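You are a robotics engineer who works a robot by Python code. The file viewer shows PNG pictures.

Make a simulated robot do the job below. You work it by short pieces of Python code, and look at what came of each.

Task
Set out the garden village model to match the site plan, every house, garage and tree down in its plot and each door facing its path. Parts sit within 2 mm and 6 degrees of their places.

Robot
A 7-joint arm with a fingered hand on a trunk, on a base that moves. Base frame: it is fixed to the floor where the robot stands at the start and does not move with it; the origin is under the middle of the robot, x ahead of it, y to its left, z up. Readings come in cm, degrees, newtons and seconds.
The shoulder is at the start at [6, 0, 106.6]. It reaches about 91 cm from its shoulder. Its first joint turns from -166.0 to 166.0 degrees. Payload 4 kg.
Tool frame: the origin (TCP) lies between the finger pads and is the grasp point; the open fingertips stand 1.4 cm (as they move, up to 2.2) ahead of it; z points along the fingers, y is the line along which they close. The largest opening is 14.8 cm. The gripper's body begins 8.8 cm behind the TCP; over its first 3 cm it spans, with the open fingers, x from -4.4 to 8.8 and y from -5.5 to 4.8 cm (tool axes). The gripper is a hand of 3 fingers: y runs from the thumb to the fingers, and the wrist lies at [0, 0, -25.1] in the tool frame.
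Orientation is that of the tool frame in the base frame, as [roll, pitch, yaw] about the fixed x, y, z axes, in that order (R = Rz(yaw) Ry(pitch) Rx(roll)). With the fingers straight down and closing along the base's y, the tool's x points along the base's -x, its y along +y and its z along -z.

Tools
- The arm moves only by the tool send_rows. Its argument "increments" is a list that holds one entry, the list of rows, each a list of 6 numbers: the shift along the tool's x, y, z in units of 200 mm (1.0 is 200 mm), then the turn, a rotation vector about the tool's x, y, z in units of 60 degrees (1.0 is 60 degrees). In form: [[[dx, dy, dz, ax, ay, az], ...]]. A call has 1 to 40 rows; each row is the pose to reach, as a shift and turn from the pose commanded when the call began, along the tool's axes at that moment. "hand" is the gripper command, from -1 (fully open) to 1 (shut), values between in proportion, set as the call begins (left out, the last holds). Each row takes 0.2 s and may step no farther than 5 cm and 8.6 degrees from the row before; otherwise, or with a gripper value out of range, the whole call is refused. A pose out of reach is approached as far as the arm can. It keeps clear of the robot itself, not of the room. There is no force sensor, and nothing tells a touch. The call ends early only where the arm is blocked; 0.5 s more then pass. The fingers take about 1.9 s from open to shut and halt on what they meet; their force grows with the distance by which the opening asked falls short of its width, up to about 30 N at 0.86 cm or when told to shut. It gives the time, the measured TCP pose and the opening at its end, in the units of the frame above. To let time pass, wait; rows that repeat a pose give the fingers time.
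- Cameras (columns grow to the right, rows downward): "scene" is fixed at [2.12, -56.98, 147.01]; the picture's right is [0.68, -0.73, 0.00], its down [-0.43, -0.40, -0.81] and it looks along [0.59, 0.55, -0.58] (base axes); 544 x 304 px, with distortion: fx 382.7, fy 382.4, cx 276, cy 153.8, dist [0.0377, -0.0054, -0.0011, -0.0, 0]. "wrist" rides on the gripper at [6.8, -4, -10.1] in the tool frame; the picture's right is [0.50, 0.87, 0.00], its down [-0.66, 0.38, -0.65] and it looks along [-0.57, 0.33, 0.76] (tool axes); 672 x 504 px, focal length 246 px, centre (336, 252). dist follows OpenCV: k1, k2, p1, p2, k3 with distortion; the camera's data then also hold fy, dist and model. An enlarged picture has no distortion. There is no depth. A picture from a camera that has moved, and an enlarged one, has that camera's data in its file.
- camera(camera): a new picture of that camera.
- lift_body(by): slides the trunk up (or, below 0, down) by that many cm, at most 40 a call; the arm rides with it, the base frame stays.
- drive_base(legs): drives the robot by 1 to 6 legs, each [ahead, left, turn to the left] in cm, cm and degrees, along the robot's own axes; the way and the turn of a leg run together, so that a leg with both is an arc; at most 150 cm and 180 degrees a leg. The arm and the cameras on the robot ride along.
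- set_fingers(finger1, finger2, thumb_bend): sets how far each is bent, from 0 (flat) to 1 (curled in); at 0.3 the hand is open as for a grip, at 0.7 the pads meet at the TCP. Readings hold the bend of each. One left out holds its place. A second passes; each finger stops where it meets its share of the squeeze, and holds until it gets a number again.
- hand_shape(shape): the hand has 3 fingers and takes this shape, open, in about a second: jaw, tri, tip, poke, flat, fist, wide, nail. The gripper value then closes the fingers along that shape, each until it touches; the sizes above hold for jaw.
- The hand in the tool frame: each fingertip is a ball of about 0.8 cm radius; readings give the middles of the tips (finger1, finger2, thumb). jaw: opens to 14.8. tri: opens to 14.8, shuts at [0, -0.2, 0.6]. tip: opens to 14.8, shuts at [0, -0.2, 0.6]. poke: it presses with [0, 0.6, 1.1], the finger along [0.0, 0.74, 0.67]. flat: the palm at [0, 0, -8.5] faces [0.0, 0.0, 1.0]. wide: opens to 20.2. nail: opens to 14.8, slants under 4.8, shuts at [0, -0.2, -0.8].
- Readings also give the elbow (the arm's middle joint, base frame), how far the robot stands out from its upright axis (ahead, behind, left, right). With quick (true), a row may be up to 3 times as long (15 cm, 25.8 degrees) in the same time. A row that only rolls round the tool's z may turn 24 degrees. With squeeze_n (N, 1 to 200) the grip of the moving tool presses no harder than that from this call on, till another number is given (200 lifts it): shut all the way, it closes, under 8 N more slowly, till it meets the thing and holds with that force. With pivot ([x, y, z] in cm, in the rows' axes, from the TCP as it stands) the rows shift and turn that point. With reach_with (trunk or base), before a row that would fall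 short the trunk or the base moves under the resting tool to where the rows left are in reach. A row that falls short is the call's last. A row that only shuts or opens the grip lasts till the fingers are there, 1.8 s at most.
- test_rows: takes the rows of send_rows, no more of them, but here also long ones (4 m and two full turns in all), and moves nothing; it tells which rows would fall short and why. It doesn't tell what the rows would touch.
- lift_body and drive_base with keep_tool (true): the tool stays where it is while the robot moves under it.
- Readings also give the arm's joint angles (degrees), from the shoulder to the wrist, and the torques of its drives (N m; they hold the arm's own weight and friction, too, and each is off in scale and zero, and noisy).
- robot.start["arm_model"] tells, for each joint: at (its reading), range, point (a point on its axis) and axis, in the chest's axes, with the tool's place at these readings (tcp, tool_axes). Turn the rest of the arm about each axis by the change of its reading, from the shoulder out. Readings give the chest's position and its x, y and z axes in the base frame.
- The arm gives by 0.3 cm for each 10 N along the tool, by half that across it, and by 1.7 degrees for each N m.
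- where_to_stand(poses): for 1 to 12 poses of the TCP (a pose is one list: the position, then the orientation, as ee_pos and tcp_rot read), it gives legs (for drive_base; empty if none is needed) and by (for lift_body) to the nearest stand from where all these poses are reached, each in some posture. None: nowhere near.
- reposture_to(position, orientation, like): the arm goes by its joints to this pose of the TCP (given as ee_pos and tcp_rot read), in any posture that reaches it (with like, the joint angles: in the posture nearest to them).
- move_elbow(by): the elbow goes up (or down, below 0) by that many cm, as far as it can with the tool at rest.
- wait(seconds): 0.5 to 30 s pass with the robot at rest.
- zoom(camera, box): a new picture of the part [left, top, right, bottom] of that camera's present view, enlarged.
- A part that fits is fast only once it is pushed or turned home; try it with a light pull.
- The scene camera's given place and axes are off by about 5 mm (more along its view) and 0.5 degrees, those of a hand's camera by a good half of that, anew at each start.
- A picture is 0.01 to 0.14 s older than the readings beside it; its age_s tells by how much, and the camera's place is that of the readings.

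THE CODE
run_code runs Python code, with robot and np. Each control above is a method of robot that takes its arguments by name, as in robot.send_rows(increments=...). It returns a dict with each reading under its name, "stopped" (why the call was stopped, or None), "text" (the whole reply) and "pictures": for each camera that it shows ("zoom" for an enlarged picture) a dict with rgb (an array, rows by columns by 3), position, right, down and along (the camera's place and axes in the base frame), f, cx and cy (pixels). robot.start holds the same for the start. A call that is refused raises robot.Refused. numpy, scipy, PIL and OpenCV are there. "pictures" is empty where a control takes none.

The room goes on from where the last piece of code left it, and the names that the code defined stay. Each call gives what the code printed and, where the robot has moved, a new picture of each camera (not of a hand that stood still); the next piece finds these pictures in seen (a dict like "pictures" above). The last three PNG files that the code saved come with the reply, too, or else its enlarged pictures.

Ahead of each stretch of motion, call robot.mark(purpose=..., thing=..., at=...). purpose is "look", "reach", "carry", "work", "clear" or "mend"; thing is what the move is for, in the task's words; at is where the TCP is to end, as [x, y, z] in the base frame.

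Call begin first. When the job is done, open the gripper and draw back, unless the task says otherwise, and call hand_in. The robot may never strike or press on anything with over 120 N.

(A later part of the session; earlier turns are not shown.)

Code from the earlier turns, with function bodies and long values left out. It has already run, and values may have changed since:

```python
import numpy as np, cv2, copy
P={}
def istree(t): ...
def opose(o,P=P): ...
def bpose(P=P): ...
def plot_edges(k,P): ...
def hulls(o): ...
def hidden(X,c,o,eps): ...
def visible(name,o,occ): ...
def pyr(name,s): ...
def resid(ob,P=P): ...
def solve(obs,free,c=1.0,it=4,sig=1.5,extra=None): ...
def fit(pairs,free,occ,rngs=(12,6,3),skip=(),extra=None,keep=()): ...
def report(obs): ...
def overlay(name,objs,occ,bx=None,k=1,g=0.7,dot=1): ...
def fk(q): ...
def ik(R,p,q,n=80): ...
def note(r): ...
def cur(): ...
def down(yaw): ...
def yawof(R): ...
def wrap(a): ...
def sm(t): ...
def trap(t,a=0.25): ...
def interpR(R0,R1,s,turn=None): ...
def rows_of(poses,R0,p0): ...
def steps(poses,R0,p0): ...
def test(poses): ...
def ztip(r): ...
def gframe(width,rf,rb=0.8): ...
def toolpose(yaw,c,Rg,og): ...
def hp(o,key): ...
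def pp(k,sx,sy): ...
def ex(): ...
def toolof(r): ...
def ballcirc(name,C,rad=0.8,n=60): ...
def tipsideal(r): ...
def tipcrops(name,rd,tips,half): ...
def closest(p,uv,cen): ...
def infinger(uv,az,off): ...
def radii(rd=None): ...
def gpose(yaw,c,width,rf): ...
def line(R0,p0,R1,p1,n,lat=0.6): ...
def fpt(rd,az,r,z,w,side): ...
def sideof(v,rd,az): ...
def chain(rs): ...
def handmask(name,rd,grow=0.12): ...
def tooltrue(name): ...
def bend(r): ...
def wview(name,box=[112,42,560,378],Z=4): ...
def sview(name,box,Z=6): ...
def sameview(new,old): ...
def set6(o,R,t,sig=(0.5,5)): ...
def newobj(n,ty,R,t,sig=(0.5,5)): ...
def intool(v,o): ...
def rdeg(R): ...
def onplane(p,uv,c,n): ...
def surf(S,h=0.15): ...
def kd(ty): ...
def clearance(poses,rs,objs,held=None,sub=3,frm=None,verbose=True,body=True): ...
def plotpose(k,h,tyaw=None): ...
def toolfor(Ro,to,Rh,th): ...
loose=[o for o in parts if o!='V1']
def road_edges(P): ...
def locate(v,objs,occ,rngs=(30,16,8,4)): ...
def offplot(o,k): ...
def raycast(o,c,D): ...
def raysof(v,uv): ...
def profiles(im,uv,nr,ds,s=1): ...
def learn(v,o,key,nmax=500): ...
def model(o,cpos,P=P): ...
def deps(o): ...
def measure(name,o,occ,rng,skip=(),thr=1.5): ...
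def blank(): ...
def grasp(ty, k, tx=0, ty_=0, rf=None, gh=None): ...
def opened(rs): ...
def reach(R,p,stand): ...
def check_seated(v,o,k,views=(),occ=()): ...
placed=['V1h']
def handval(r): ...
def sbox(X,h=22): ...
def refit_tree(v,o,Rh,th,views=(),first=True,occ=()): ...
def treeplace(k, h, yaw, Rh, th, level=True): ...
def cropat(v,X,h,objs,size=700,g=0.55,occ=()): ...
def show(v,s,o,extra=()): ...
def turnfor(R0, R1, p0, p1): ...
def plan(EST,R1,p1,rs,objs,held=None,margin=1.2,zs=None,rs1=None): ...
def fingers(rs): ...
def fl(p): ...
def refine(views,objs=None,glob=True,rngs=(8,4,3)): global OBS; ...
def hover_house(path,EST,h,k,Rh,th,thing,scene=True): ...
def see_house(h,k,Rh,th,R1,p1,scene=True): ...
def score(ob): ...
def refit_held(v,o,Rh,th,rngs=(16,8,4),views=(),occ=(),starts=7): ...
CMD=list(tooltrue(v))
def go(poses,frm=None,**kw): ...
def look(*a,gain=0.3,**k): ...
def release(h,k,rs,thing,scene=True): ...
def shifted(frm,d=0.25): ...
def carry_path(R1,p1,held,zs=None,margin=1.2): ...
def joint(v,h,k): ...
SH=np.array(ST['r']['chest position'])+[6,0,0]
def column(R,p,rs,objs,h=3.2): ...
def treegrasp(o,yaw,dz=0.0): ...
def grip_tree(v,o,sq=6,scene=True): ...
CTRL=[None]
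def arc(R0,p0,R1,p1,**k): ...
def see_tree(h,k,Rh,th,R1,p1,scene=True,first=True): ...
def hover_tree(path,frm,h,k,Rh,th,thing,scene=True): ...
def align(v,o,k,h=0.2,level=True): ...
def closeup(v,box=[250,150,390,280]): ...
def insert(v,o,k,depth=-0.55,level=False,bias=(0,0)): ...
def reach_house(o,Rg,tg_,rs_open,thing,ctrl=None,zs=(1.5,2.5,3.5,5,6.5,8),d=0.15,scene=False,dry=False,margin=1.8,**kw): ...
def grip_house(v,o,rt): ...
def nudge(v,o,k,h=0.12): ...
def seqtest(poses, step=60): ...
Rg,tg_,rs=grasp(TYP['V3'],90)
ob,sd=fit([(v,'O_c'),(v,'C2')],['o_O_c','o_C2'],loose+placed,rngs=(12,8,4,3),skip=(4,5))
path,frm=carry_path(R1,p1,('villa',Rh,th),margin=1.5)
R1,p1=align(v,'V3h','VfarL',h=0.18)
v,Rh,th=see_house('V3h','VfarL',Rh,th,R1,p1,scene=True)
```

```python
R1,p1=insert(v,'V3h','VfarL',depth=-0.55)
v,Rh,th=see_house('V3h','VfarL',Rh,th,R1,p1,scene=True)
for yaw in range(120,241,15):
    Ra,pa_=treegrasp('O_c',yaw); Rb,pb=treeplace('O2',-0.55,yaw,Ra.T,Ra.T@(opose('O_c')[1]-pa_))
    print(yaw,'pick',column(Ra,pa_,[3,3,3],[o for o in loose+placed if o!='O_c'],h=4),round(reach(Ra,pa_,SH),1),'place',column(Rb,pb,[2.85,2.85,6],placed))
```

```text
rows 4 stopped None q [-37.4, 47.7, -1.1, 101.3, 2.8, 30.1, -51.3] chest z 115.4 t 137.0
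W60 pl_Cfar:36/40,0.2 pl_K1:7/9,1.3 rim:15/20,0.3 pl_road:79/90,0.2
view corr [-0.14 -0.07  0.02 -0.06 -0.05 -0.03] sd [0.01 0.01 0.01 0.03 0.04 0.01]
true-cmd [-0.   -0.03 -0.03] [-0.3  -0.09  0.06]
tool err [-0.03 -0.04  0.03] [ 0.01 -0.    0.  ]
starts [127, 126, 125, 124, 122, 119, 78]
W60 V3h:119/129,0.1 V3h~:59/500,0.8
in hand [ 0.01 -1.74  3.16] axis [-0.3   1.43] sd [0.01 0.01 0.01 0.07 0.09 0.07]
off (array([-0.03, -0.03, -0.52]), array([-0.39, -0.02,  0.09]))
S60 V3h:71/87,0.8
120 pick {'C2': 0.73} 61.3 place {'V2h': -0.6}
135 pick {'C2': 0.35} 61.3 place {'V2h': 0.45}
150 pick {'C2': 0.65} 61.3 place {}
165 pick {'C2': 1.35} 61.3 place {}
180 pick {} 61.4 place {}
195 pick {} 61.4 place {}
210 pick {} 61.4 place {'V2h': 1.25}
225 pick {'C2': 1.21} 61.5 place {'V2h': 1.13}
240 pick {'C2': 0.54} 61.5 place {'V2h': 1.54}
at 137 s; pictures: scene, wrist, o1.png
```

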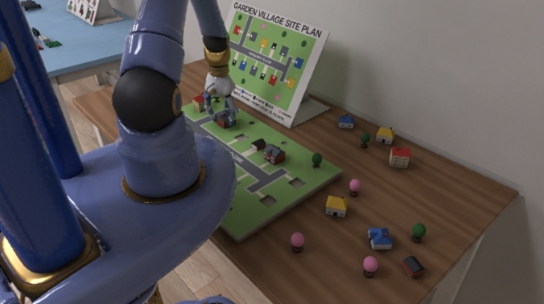

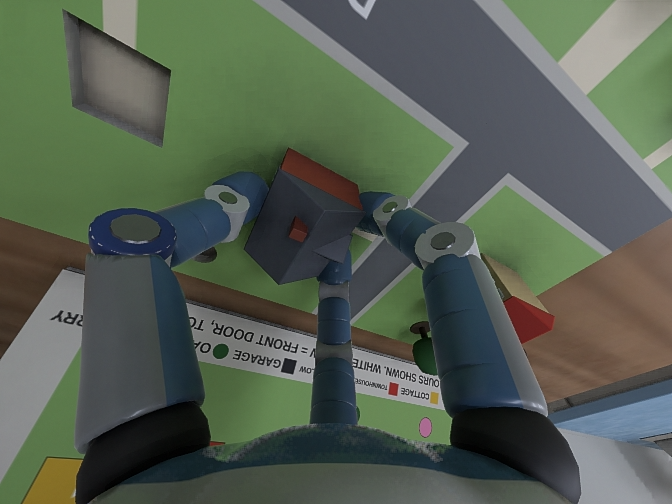

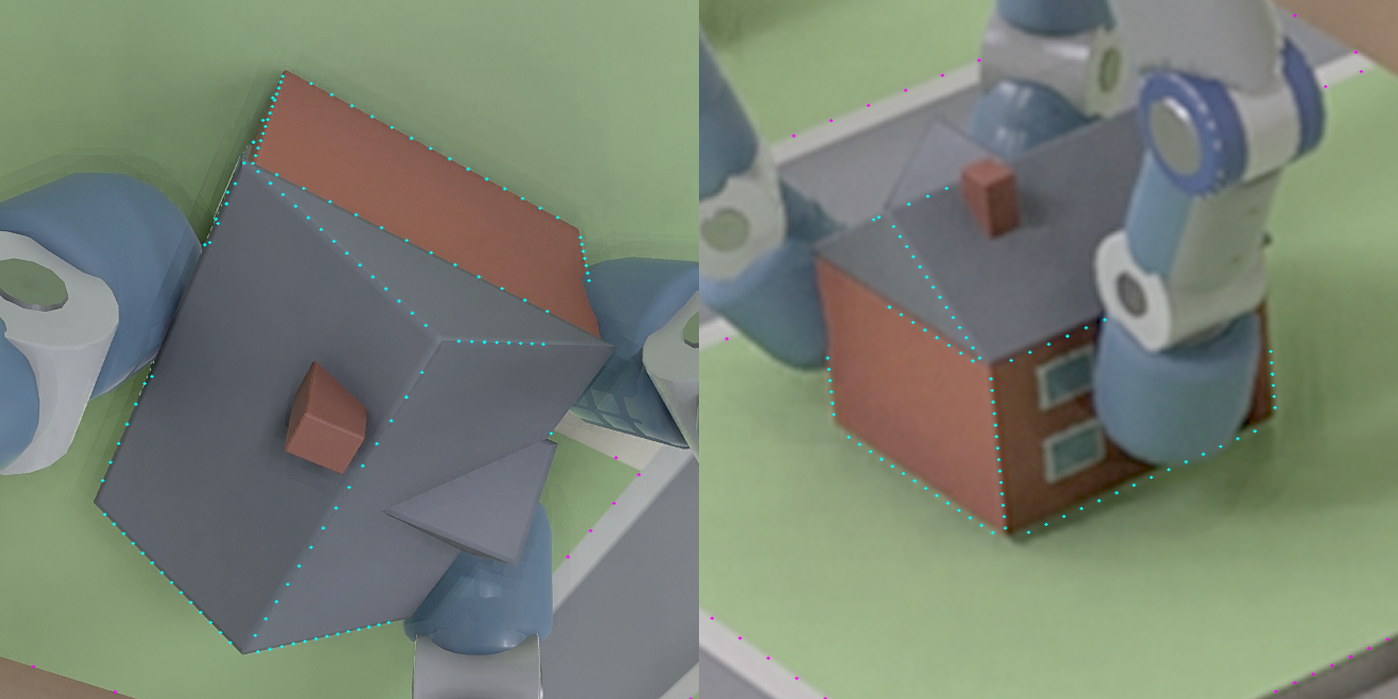

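```python
v=release('V3h','VfarL',[3.3,3.3,5.4],'villa'); print(radii())
for d in (0.1,0.2,0.3,0.4): print(d,column(*shifted(tuple(CMD),d),radii(),placed,h=5),column(*shifted(tuple(CMD),d),[3.3,3.3,5.5],placed,h=5))
print(P['d_oak'],P['d_cherry'])
Ra,pa_=treegrasp('O_c',185); frm=tuple(CMD)
pa=plan(shifted(frm,0.3),Ra,pa_+[0,0,4.0],[3.3,3.3,5.5],loose+placed,zs=(2.5,3.5,5,6.5),margin=1.8)
print(steps(pa,*frm)); 
for R,p in pa: print(p)
```

```text
fingers [2.77 2.77 5.35] [0.79 0.75 0.6 ] t 138.3
W61 pl_Cfar:36/40,0.2 pl_K1:18/19,0.6 rim:12/17,0.2 pl_road:79/95,0.2
view corr [-0.14 -0.06  0.02 -0.07 -0.04 -0.03] sd [0.01 0.01 0.01 0.03 0.04 0.01]
true-cmd [ 0.    0.   -0.04] [-0.23 -0.05  0.04]
starts [146, 145, 144, 124]
W61 V3h:136/147,0.1 V3h~:83/500,0.8
in hand [ 0.02 -1.78  3.19] axis [-0.25  1.04] sd [0.01 0.01 0.01 0.07 0.09 0.06]
SEATED? VfarL (array([-0.03, -0.05, -0.57]), array([-0.03, -0.06, -0.01]))
[2.77 2.77 5.35]
0.1 {'V3h': 0.32, 'board': 1.3} {'V3h': 0.67, 'board': 1.3}
0.2 {'V3h': 0.41, 'board': 1.3} {'V3h': 0.66, 'board': 1.3}
0.3 {'V3h': 0.43, 'board': 1.3} {'V3h': 0.56, 'board': 1.3}
0.4 {'V3h': 0.34, 'board': 1.3} {'V3h': 0.47, 'board': 1.3}
[1.44 1.64 3.13 1.05 0.58] [1.43 1.72 3.13 1.04 0.6 ]
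plan: worst -0.03 dz 3.5 lead 0.45 tail 0.35 rows 17 turn 10 j7~-108 [4.3 0.9] {'V3h': (0.49, 0), 'board': (1.68, 0)} reach 61.1
(np.float64(4.265762647649942), np.float64(0.91411321112114))
[69.11 28.61 85.33]
[69.11 28.61 87.12]
[69.33 28.2  89.22]
[70.21 26.62 90.91]
[71.75 23.82 91.47]
[73.79 20.13 91.47]
[75.85 16.4  91.47]
[77.91 12.66 91.47]
[79.98  8.93 91.47]
[82.04  5.2  91.47]
[84.1   1.46 91.47]
[86.16 -2.27 91.47]
[88.22 -5.99 91.47]
[89.83 -8.9  91.46]
[ 90.77 -10.61  90.47]
[ 91.05 -11.12  88.83]
[ 91.05 -11.12  87.97]
at 138 s; pictures: scene, wrist, o1.png
```

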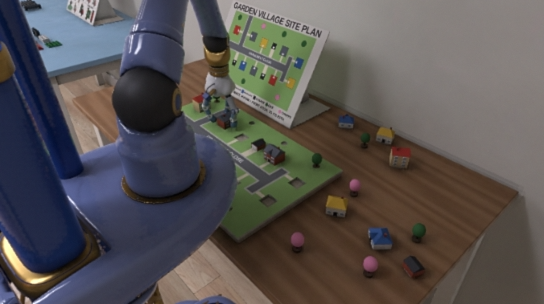

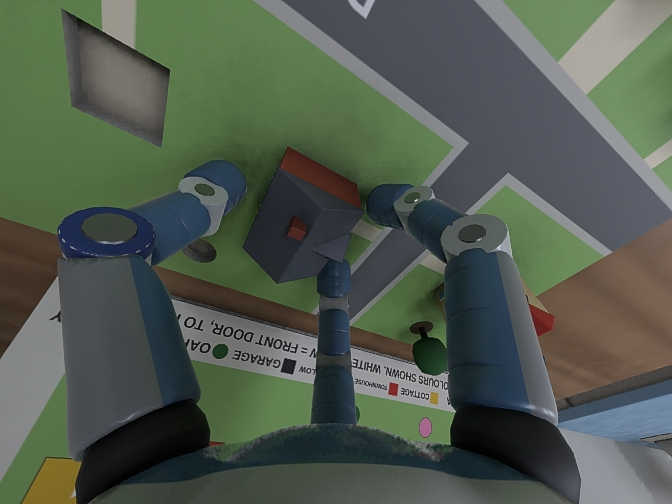

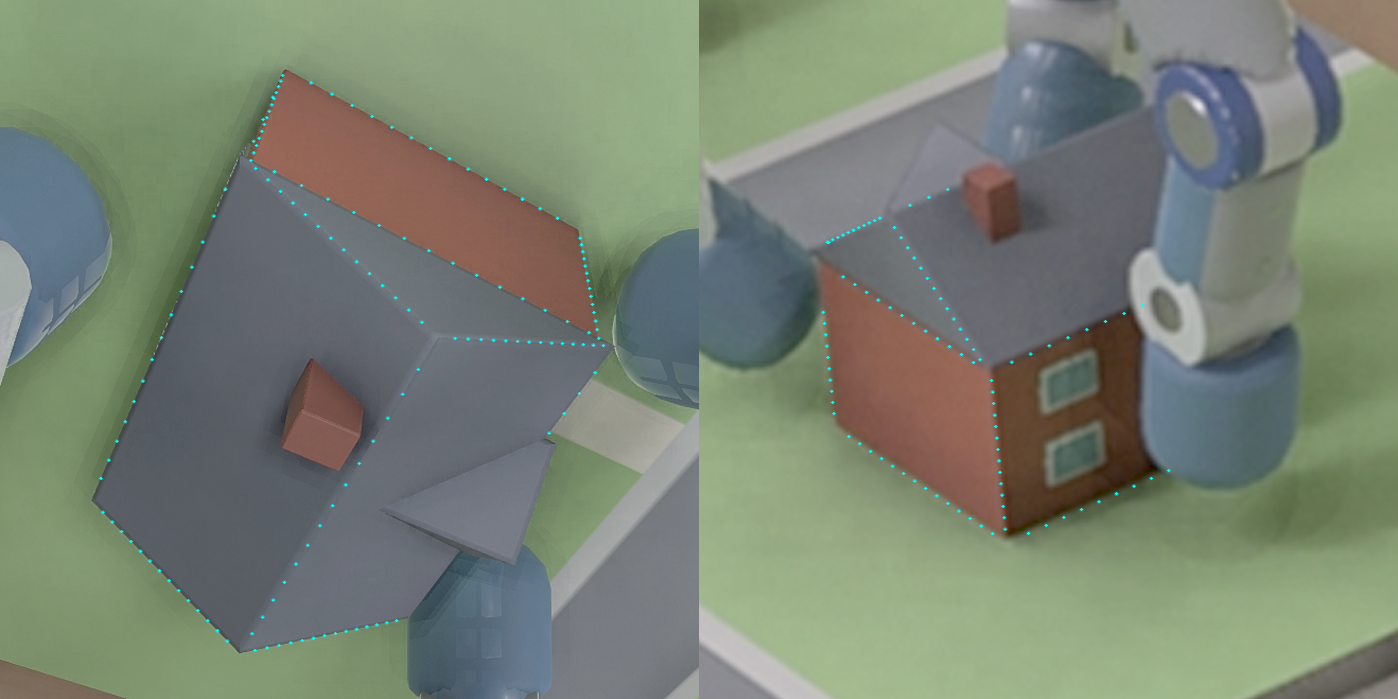

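```python
def reach_tree(o,yaw,rs_open,thing,d=0.25,zs=(2.5,3.5,5,6.5),margin=1.8,ctrl=None,scene=True,dry=False,r=3.0,**kw):
    R1,p1=treegrasp(o,yaw); frm=tuple(CMD); CTRL[0]=ctrl
    pa=plan(shifted(frm,d),R1,p1+[0,0,4.0],rs_open,loose+placed,zs=zs,margin=margin); CTRL[0]=None
    i=len(pa)-1
    while i>0 and np.linalg.norm((pa[i-1][1]-pa[-1][1])[:2])<0.9 and pa[i-1][1][2]>pa[i][1][2]: i-=1
    a=pa[:i]+[(R1,np.r_[p1[:2],pa[i][1][2]])]; z0=a[-1][1][2]; n=int(np.ceil((z0-p1[2])/1.3))+1
    b=[(R1,np.r_[p1[:2],z0+(p1[2]-z0)*float(sm(t))]) for t in np.linspace(0,1,n+1)[1:]]
    c=clearance(a,rs_open,loose+placed,frm=frm); c2=clearance(b,[r,r,r],loose+placed,frm=a[-1]); c3=clearance(b,rs_open,loose+placed,frm=a[-1]); print(steps(a+b,*frm),np.diff([p[2] for _,p in a+b]).round(1))
    if dry: return a,b
    assert min(x[0] for cc in (c,c2,c3) for x in cc.values())>0.15
    robot.mark(purpose='reach',thing=thing,at=fl(p1)); go(a,frm=frm,**kw); go(b,frm=a[-1],hand=handval(r)); print(radii())
    v,s=look(scene=opose(o)[1]+[0,0,2] if scene else None)
    ob,sd=fit([(v,o)]+[(x,o) for x in s],['o_'+o],loose+placed,rngs=(12,8,4,3),skip=(4,5)); report(ob)
    print('tree in tool',intool(v,o)[1]-R1.T@(opose(o)[1]-p1)); show(v,s,o); return v
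v=reach_tree('O_c',185,[3.3,3.3,5.5],'oak tree',d=0.27)
```

```text
plan: worst -0.03 dz 3.5 lead 0.45 tail 0.35 rows 17 turn 10 j7~-108 [4.3 0.9] {'V3h': (0.52, 0), 'board': (1.68, 0)} reach 61.1
clear {'V3h': (0.53, 0), 'board': (1.55, 0)}
clear {'O_c': (0.79, 5)}
clear {'O_c': (1.07, 5), 'T2': (1.87, 5)}
(np.float64(4.264341221029538), np.float64(0.9143120997800471)) [ 1.8  2.1  1.7  0.6  0.   0.   0.   0.   0.   0.   0.   0.  -0.  -1.  -0.5 -1.2 -1.6 -1.6 -1.2 -0.5]
rows 15 stopped None q [11.5, 61.4, 2.3, 58.5, -2.3, 60.4, -104.6] chest z 115.43 t 141.8
rows 6 stopped None q [11.3, 68.2, 2.4, 57.1, -2.8, 54.8, -104.1] chest z 115.43 t 143.4
[2.98 2.88 3.  ]
W62 B2:83/87,0.3 C2:69/82,0.4 T2:67/72,0.2 O_c:62/80,0.8
view corr [-0.03  0.09 -0.07 -0.07 -0.1  -0.11] sd [0.01 0.01 0.01 0.04 0.04 0.02]
true-cmd [ 0.03 -0.02 -0.09] [-0.17  0.16  0.04]
W62 O_c:63/81,0.6
S62 O_c:81/88,0.3
tree in tool [ 0.01  0.03 -0.09]
at 143 s; pictures: scene, wrist, o1.png
```

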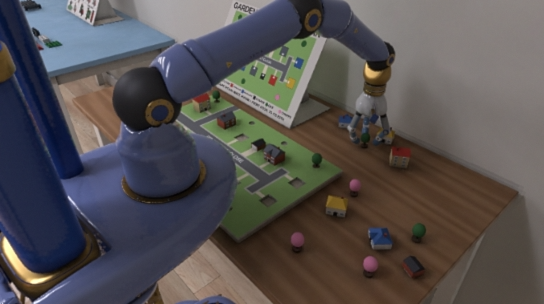

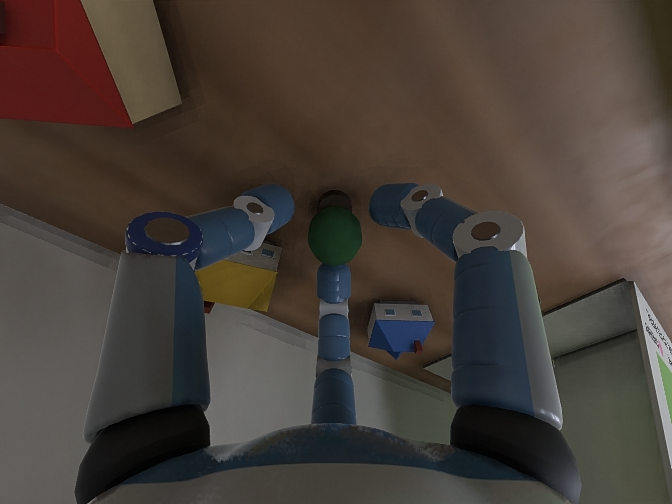

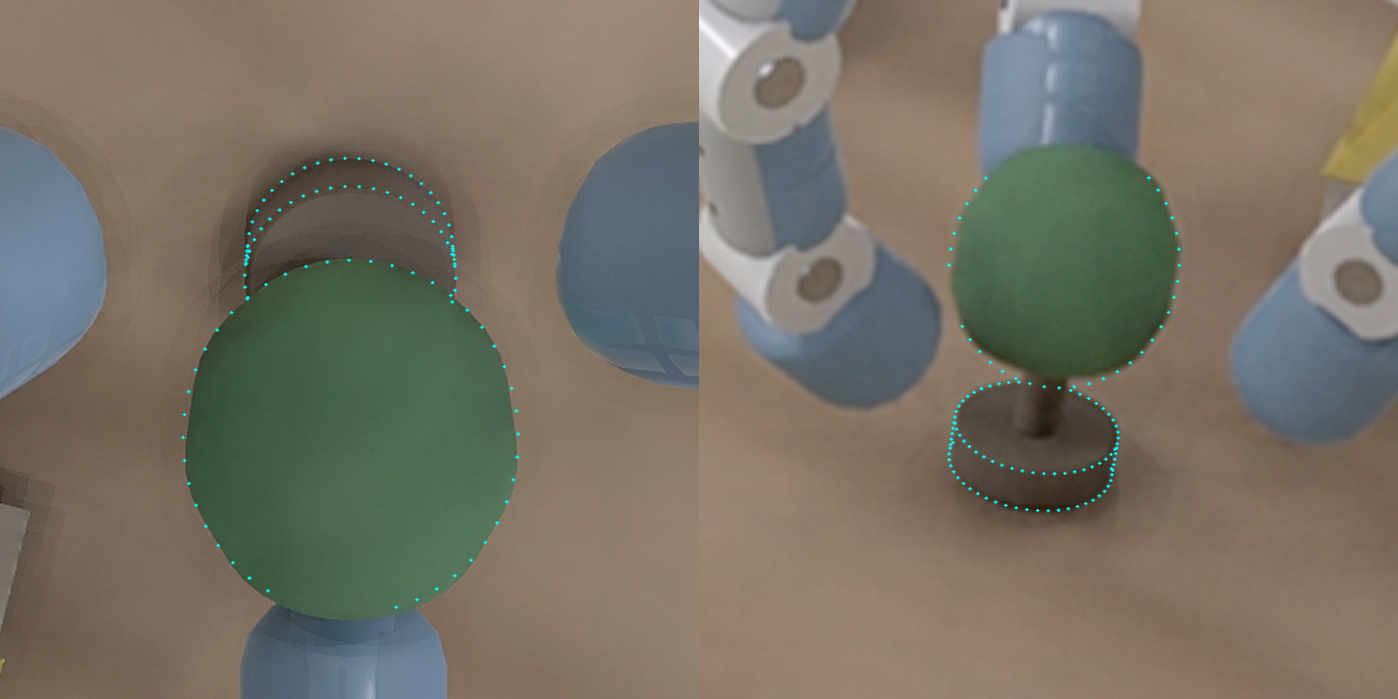

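```python
w,Rh,th=grip_tree(v,'O_c')
R1,p1=treeplace('O2',0.45,185,Rh,th); path,frm=carry_path(R1,p1,('oak',Rh,th),margin=1.5); print(steps(path,*frm), rdeg(R1@down(185).T))
for R,p in path: print(p)
```

```text
144.7 [2.14 1.99 1.76]
W63 O_ch:80/86,0.5
S63 O_ch:95/102,0.6
in hand [0.11 0.25 3.73] axis [-0.17  0.  ] sd [0.01 0.01 0.02 0.01 0.19 0.23]
plan: worst 0.27 dz 3 lead 0.45 tail 0.35 rows 12 turn -0 j7~-86 [4.1 0. ] {'table*': (0.52, 0), 'board*': (0.9, 11)} reach 43.4
(np.float64(4.12664336337406), np.float64(0.03847466277819442)) [ 0.02 -0.16  0.  ]
[ 91.06 -11.13  84.8 ]
[ 91.05 -11.11  86.68]
[ 90.43 -10.49  88.59]
[88.89 -8.97 89.51]
[86.44 -6.53 89.52]
[83.52 -3.62 89.52]
[80.6  -0.71 89.52]
[77.72  2.16 89.52]
[75.54  4.33 89.48]
[74.28  5.58 88.57]
[73.93  5.94 87.21]
[73.93  5.94 86.52]
[73.93  5.94 86.2 ]
[73.93  5.94 86.07]
at 145 s; pictures: scene, wrist, o1.png
```

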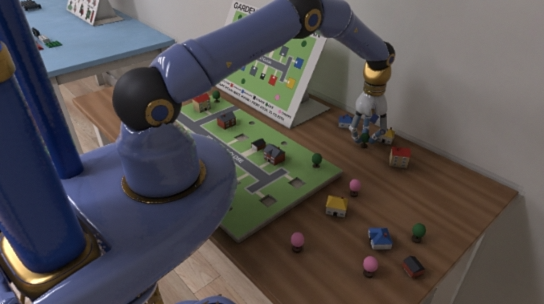

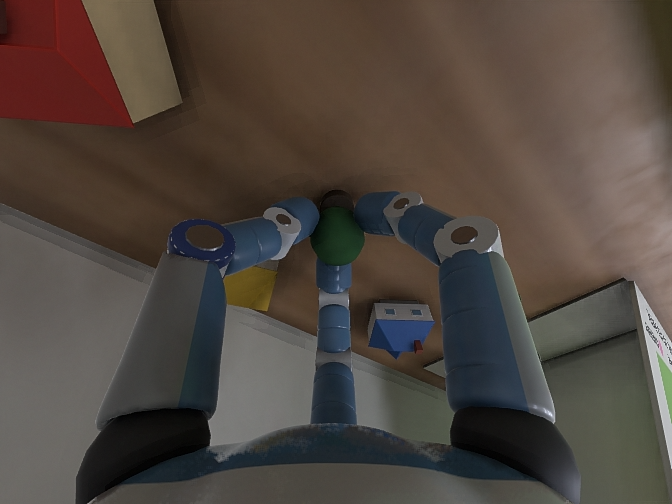

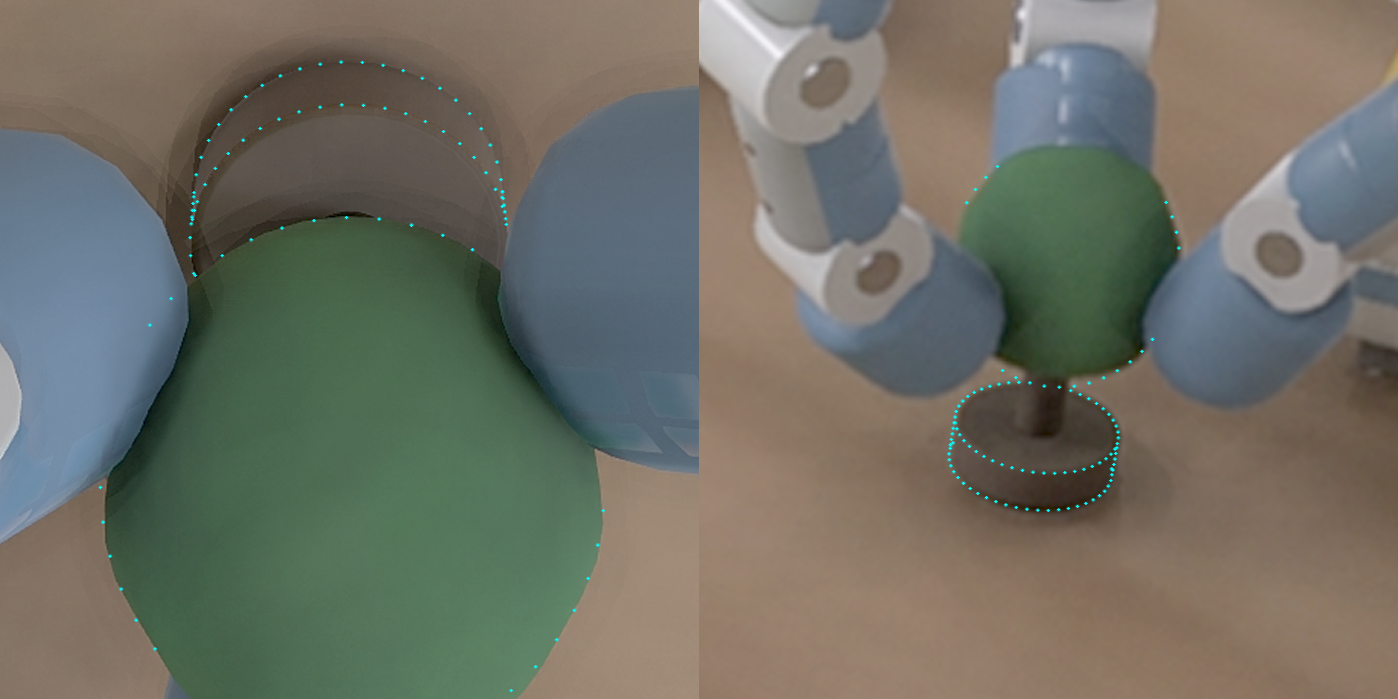

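```python
v,Rh,th=hover_tree(path,frm,'O_ch','O2',Rh,th,'oak tree',scene=True)
```

```text
rows 14 stopped None q [-6.7, 42.1, 1.6, 110.5, -1.8, 27.4, -85.8] chest z 115.44 t 147.7
[2.11 1.92 1.76]
W64 pl_Cfar:26/30,0.2 pl_O2:12/13,0.3 rim:14/14,0.2 pl_road:56/61,0.2 C2:41/41,0.2
view corr [-0.03 -0.1   0.   -0.08  0.07 -0.02] sd [0.01 0.01 0.01 0.03 0.03 0.01]
true-cmd [ 0.05 -0.09 -0.09] [0.14 0.23 0.1 ]
tool err [ 0.05 -0.09 -0.09] [0.14 0.23 0.1 ]
W64 O_ch:79/85,0.4
S64 O_ch:94/103,0.3
in hand [0.12 0.23 3.66] axis [0.31 0.71] sd [0.01 0.01 0.02 0.01 0.29 0.33]
off [ 0.03 -0.1   0.43] tilt [-0.5  -0.32]
at 148 s; pictures: scene, wrist, o1.png
```

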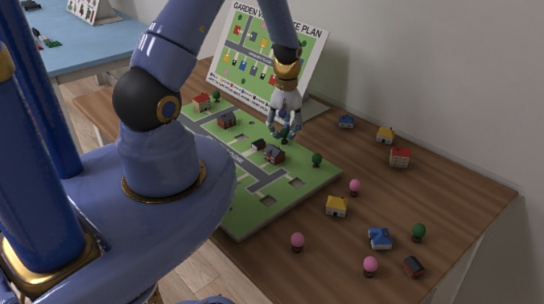

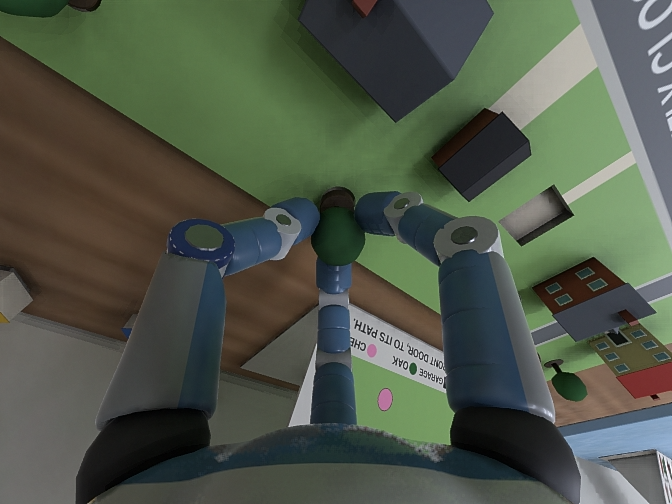

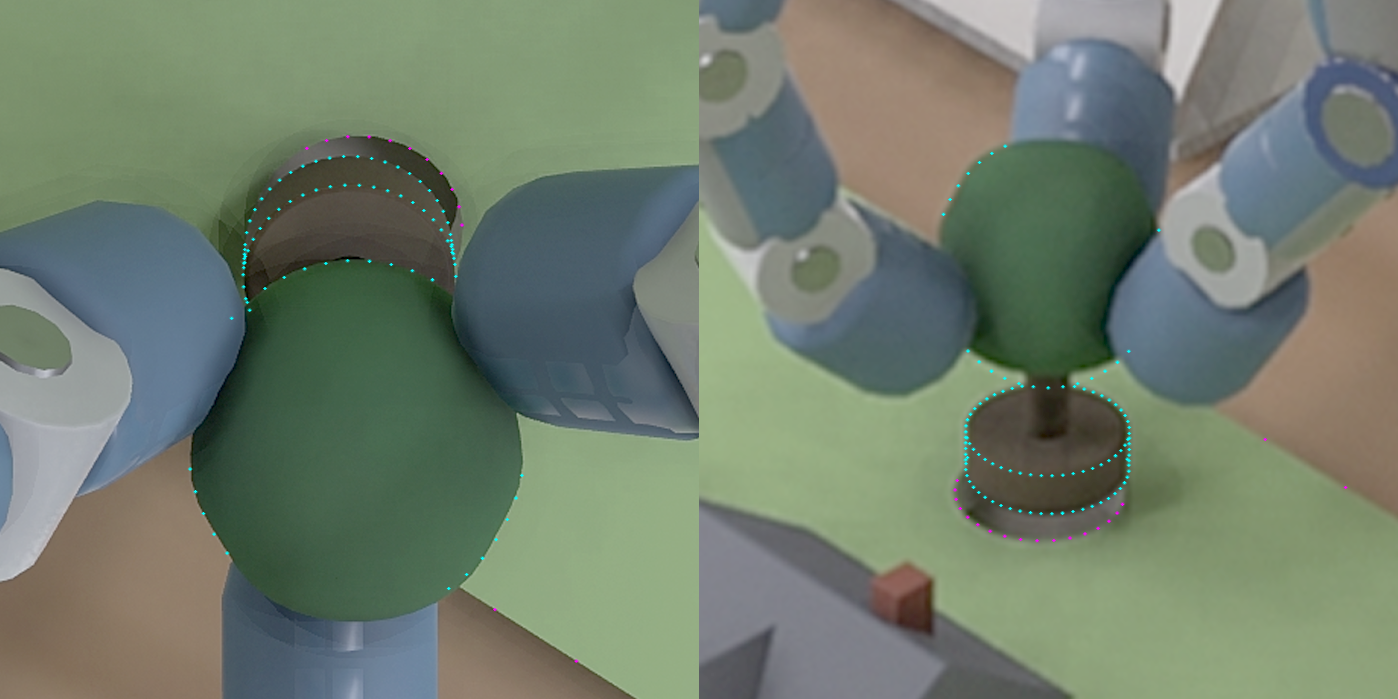

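```python
R1,p1=nudge(v,'O_ch','O2',0.14)
v,Rh,th=see_tree('O_ch','O2',Rh,th,R1,p1,scene=True,first=False)
```

```text
rows 2 stopped None q [-6.9, 42.5, 1.5, 110.6, -1.8, 27.0, -85.7] chest z 115.44 t 148.6
W65 pl_Cfar:26/30,0.2 rim:13/13,0.2 pl_road:55/60,0.2 C2:30/30,0.1
view corr [ 0.09 -0.05 -0.05 -0.02 -0.06 -0.  ] sd [0.01 0.01 0.01 0.03 0.03 0.01]
true-cmd [-0.   -0.03 -0.09] [0.09 0.15 0.08]
tool err [-0.03  0.03 -0.02] [-0.01 -0.02  0.01]
W65 O_ch:78/88,0.4
S65 O_ch:91/102,0.3
in hand [0.09 0.25 3.74] axis [0.07 0.71] sd [0.01 0.01 0.02 0.01 0.28 0.32]
off [-0.01  0.05  0.04] tilt [-0.54 -0.11]
at 149 s; pictures: scene, wrist, o1.png
```

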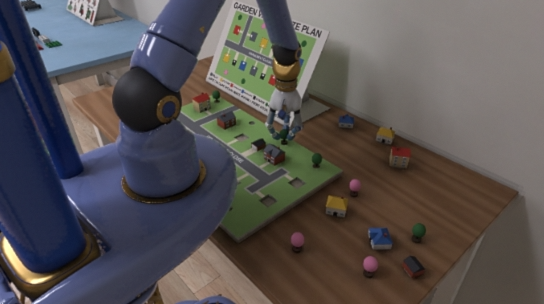

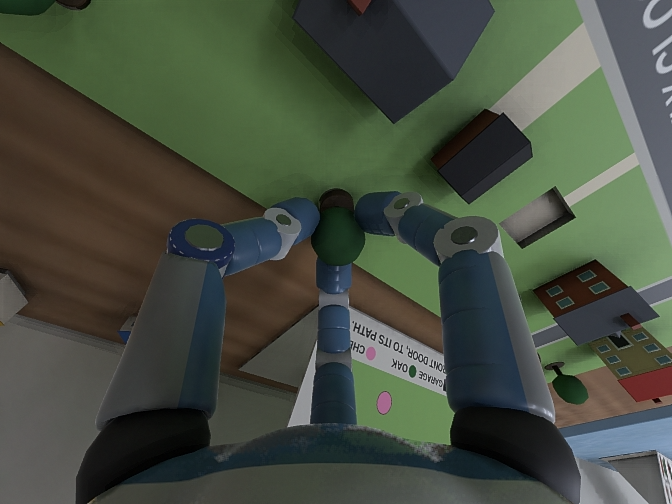

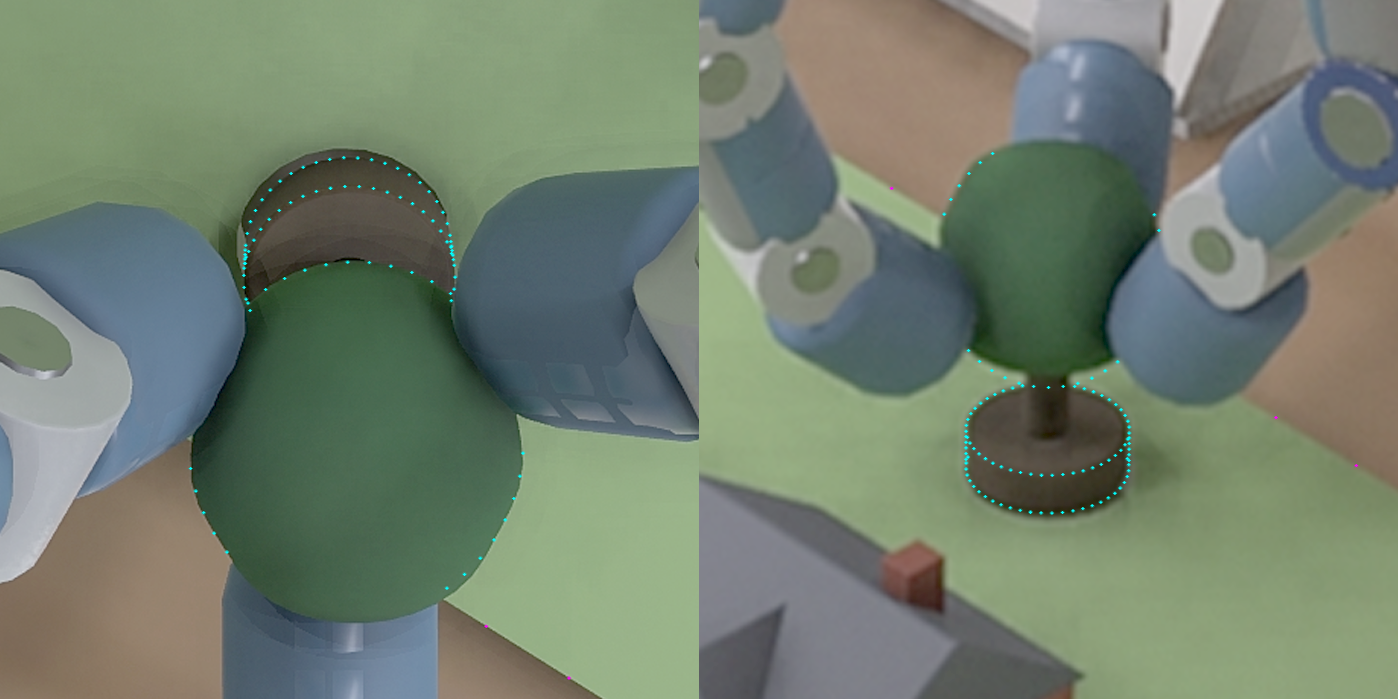

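```python
R1,p1=insert(v,'O_ch','O2',depth=-0.55)
v,Rh,th=see_tree('O_ch','O2',Rh,th,R1,p1,scene=True,first=False)
for ty in (-10,-12):
    Rg,tg_,rs=grasp('cottage',0,ty_=ty); A=toolfor(*opose('C2'),Rg,tg_); B=toolfor(*plotpose('Cfar',-0.55),Rg,tg_)
    print(ty,rs,column(*A,[2.85,2.85,5.9],loose+placed),reach(*A,SH),column(*B,[3,3,5.9],placed+['O_ch']),column(*B,[1.8,1.8,4.9],placed+['O_ch']))
```

```text
rows 4 stopped None q [-6.8, 43.3, 1.5, 110.5, -1.9, 26.2, -85.7] chest z 115.44 t 149.9
W66 pl_Cfar:25/29,0.2 rim:13/13,0.2 pl_road:48/53,0.2 C2:25/25,0.1
view corr [-0.    0.01  0.06  0.   -0.07  0.08] sd [0.01 0.01 0.01 0.03 0.03 0.01]
true-cmd [-0.04 -0.05 -0.08] [0.06 0.13 0.05]
tool err [-0.04 -0.03 -0.02] [-0.    0.03 -0.  ]
W66 O_ch:49/55,0.5
S66 O_ch:61/66,0.7
in hand [0.15 0.22 3.68] axis [-0.57  0.71] sd [0.01 0.01 0.03 0.01 0.35 0.43]
off [-0.09 -0.07 -0.51] tilt [-0.63  0.56]
-10 [1.7  1.7  5.05] {'C2': 0.34} 63.9698848865402 {'board': 0.42, 'G1h': 1.09} {'board': 0.55}
-12 [1.7  1.7  5.05] {'C2': 0.33} 63.21768122621033 {'board': 0.32, 'G1h': 1.09} {'board': 0.49}
at 150 s; pictures: scene, wrist, o1.png
```

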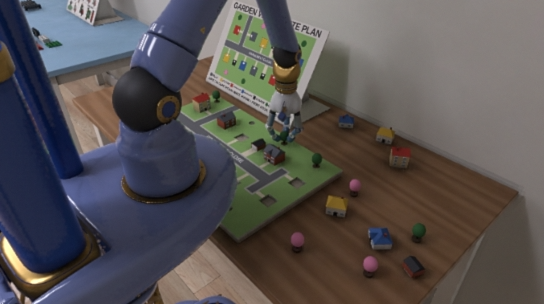

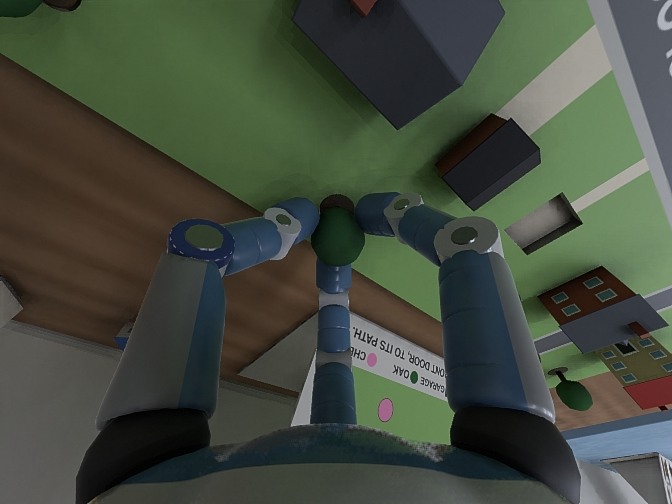

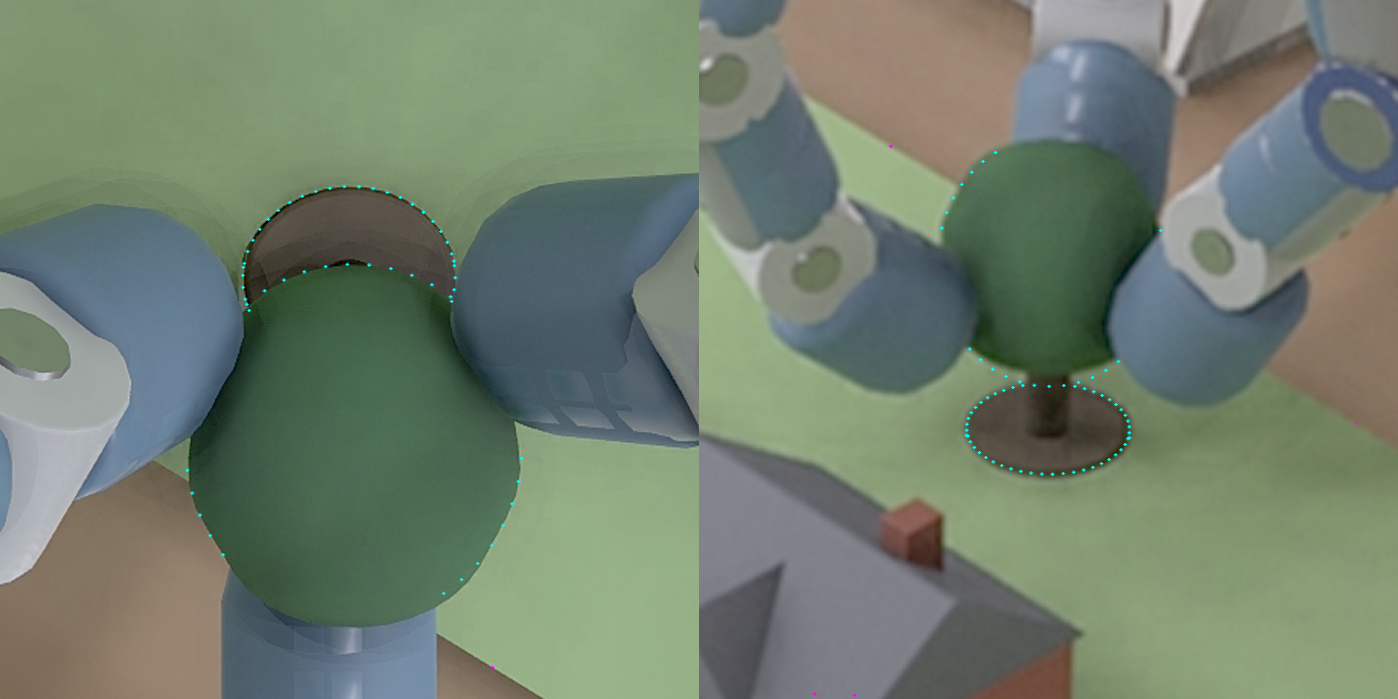

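```python
v=release('O_ch','O2',[3.15,3.15,5.9],'oak tree'); print(radii())
Rg,tg_,rs=grasp('cottage',0,ty_=-10); A=toolfor(*opose('C2'),Rg,tg_)
for d in (-0.15,0,0.15): print(d,column(*shifted(A,d),[3.1,3.1,6.0],loose+placed,h=4))
print(column(*CMD,radii(),placed))
pa=reach_house('C2',Rg,tg_,[3.1,3.1,6.0],'cottage',d=0.0,dry=True,zs=(2.5,3.5,5))
print(test(pa))
for R,p in pa: print(p,round(reach(R,p,SH),1))
```

```text
fingers [3.1  2.86 3.31] [0.5  0.58 0.93] t 151.1
W67 pl_Cfar:19/23,0.2 rim:14/14,0.2 pl_road:47/52,0.2 C2:25/25,0.1
view corr [ 0.01  0.01  0.05 -0.   -0.07  0.08] sd [0.01 0.01 0.01 0.03 0.03 0.01]
true-cmd [-0.02 -0.03 -0.07] [0.05 0.08 0.04]
[3.1  2.86 3.31]
-0.15 {'C2': 0.4}
0 {'C2': 0.53}
0.15 {'C2': 0.51}
{'O_ch': 0.68}
plan: worst 0.15 dz 3.5 lead 0.45 tail 0.35 rows 13 turn 11 j7~-115 [4.1 2. ] {'O_ch': (0.82, 0), 'C2': (1.11, 12)} reach 63.7
clear {'C2': (0.53, 15), 'O_ch': (0.8, 0), 'table': (0.96, 15)}
(np.float64(4.094006469170728), np.float64(2.041071127549251)) [ 1.7  1.2  0.1  0.   0.   0.   0.   0.  -0.  -1.1 -1.6 -1.4 -1.  -0.6 -0.2]
every row is in reach
fingertips at the last pose, as now bent (base frame): [[94.5, -11.2, 82.0], [99.4, -9.9, 82.9], [98.4, -15.1, 82.1]]
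[73.91  5.93 85.95] 43.5
[74.06  5.81 87.63] 43.5
[75.12  5.   88.79] 44.2
[77.18  3.42 88.84] 45.7
[80.21  1.11 88.84] 48.1
[83.46 -1.37 88.84] 50.8
[86.72 -3.86 88.84] 53.6
[89.97 -6.34 88.84] 56.5
[93.16 -8.78 88.84] 59.5
[ 95.55 -10.61  88.8 ] 61.8
[ 96.94 -11.66  87.71] 63.2
[ 97.32 -11.95  86.14] 63.7
[ 97.32 -11.95  84.73] 63.8
[ 97.32 -11.95  83.72] 63.9
[ 97.32 -11.95  83.11] 63.9
[ 97.32 -11.95  82.91] 64.0
at 151 s; pictures: scene, wrist, o1.png
```

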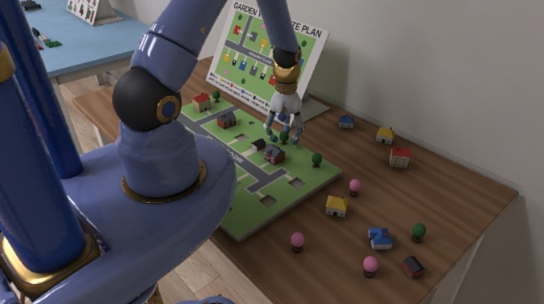

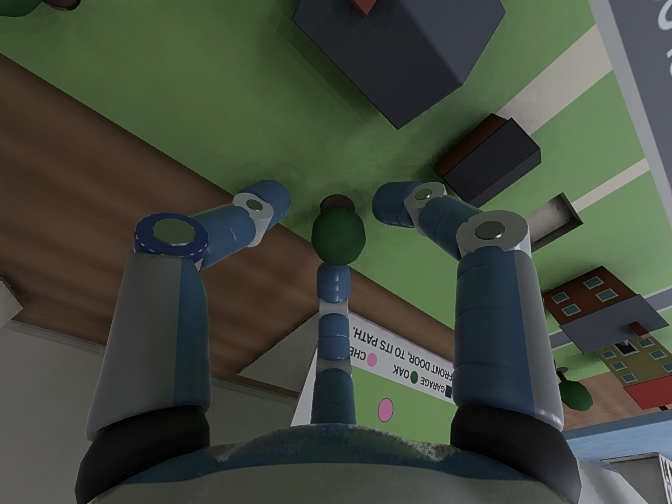

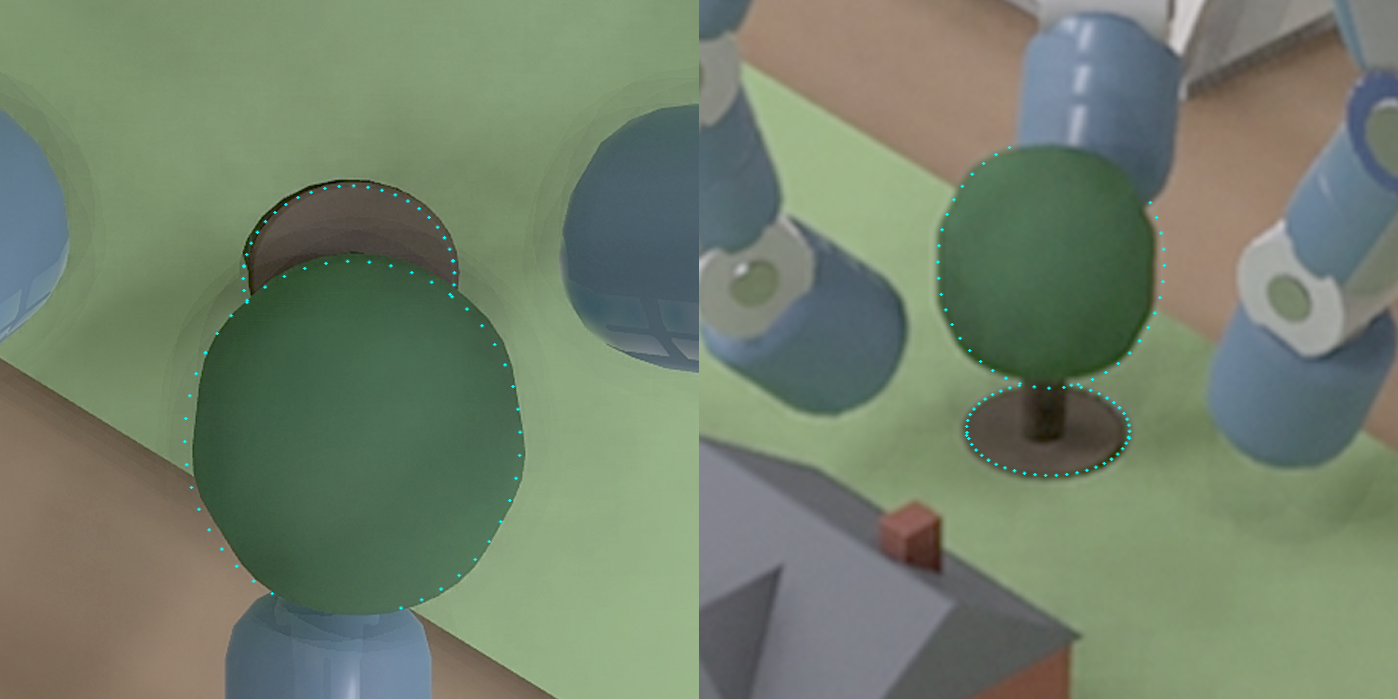

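```python
v=reach_house('C2',Rg,tg_+[0,-0.05,0],[3.1,3.1,6.0],'cottage',d=0.0,zs=(5,),scene=True,squeeze_n=10)
```

```text
plan: worst 0.18 dz 5 lead 0.45 tail 0.35 rows 13 turn 11 j7~-114 [4.2 2.1] {'O_ch': (0.82, 0), 'C2': (1.14, 12)} reach 63.7
clear {'C2': (0.54, 14), 'O_ch': (0.8, 0), 'table': (0.96, 15)}
(np.float64(4.227544413060161), np.float64(2.1105121710766523)) [ 2.   1.8  0.5  0.   0.   0.   0.   0.  -0.3 -1.7 -2.  -1.5 -1.1 -0.6 -0.2]
rows 16 stopped None q [14.5, 76.0, 8.0, 43.3, -3.6, 52.1, -117.1] chest z 115.47 t 154.6
[3.29 3.14 5.98]
W68 B2:75/81,0.3 C2:129/147,0.3
view corr [ 0.1   0.08 -0.   -0.01  0.   -0.04] sd [0.02 0.01 0.01 0.03 0.09 0.03]
true-cmd [0.1  0.04 0.09] [ 0.03  0.08 -0.13]
part off [ 0.12 -0.01  0.07]
at 155 s; pictures: scene, wrist, o1.png
```

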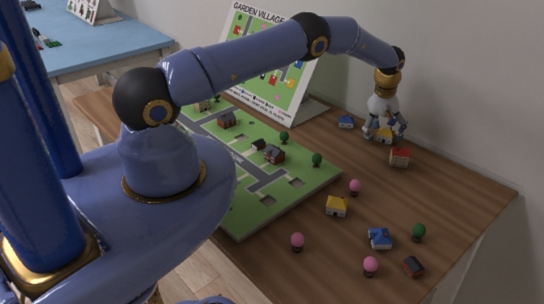

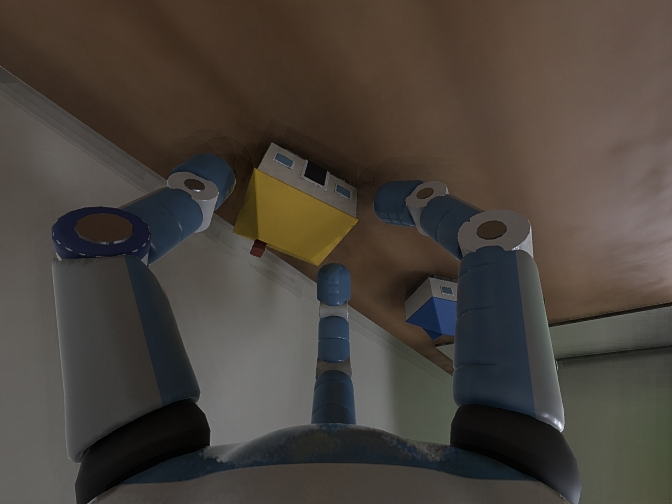

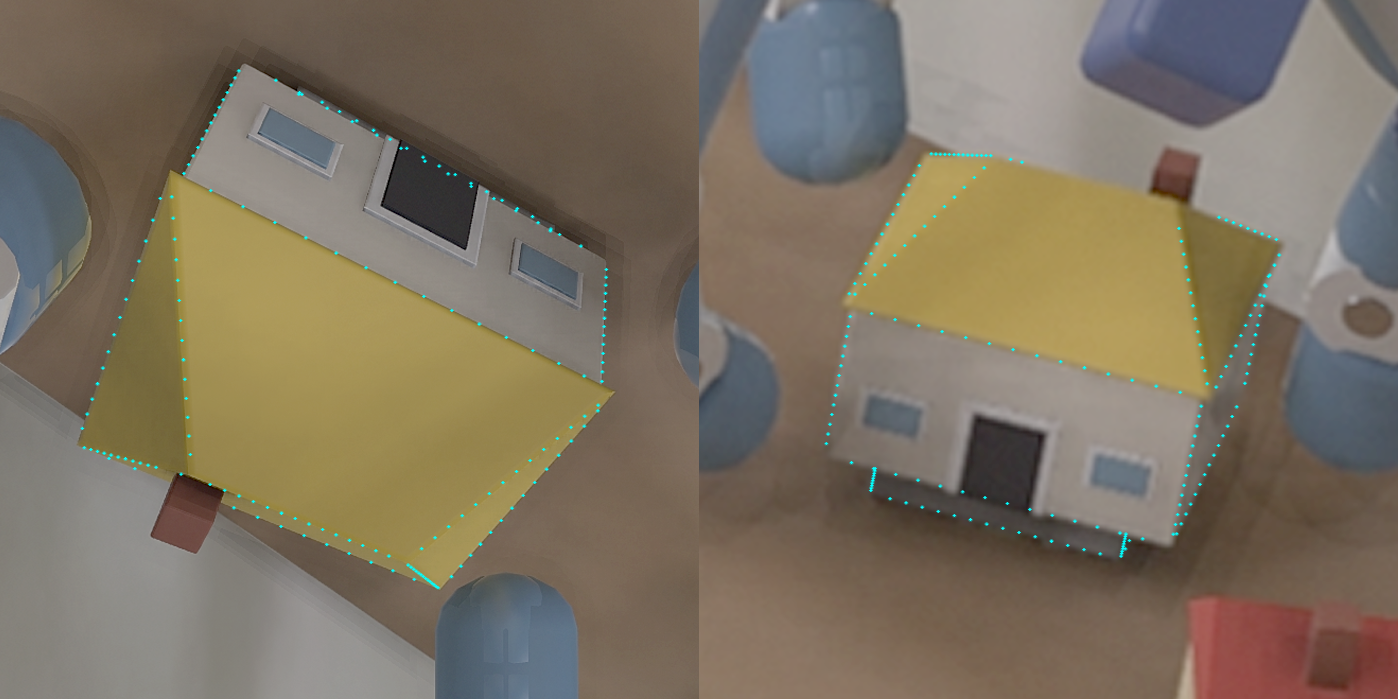

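```python
w,Rh,th=grip_house(v,'C2',4.8)
print(rdeg(Rh@Rg.T), th-tg_)
R1,p1=toolfor(*plotpose('Cfar',0.5),Rh,th); CTRL[0]=None
path,frm=carry_path(R1,p1,('cottage',Rh,th),margin=1.5); print(steps(path,*frm))
for R,p in path: print(p,rdeg(R@down(0).T)[2].round(0))
print(column(*toolfor(*plotpose('Cfar',-0.55),Rh,th),radii(),placed),column(*toolfor(*plotpose('Cfar',-0.55),Rh,th),[3.1,3.1,5.9],placed))
```

```text
fingers [2.25 2.22 4.85] [0.89 0.88 0.62] t 155.9
[1.72 1.78 5.03] [0.84 0.8  0.56]
starts [206, 206, 206, 206, 206, 206, 206]
W69 C2h:100/117,0.3 C2h~:438/500,0.1
in hand [ 0.57 -2.04  2.78] axis [-9.88 -0.05] sd [0.   0.01 0.   0.08 0.09 0.08]
[-0.56 -0.07 -2.93] [0.2  0.06 0.01]
plan: worst 0.36 dz 4.5 lead 0.45 tail 0.35 rows 17 turn -24 j7~-55 [4.2 2.3] {'table*': (0.33, 0), 'board*': (0.95, 16), 'table': (1.49, 0), 'O_ch*': (1.59, 11)} reach 38.5
(np.float64(4.183228959866837), np.float64(2.272327837901626))
[ 97.34 -11.9   83.64] -164.0
[ 97.34 -11.9   85.33] -164.0
[ 97.14 -11.68  87.4 ] -164.0
[ 96.08 -10.55  89.21] -165.0
[94.11 -8.46 90.14] -166.0
[91.36 -5.53 90.17] -168.0
[88.49 -2.48 90.17] -171.0
[85.63  0.57 90.17] -173.0
[82.76  3.62 90.17] -175.0
[79.9   6.67 90.17] -177.0
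[77.04  9.72 90.17] 179.0
[74.17 12.77 90.17] 177.0
[71.35 15.78 90.17] 175.0
[69.2  18.07 90.1 ] 173.0
[67.95 19.4  88.71] 172.0
[67.61 19.76 86.7 ] 172.0
[67.61 19.76 85.67] 172.0
[67.61 19.76 85.35] 172.0
[67.61 19.76 85.22] 172.0
{'board': 0.61} {'board': 0.45, 'G1h': 1.03}
at 156 s; pictures: scene, wrist, o1.png
```

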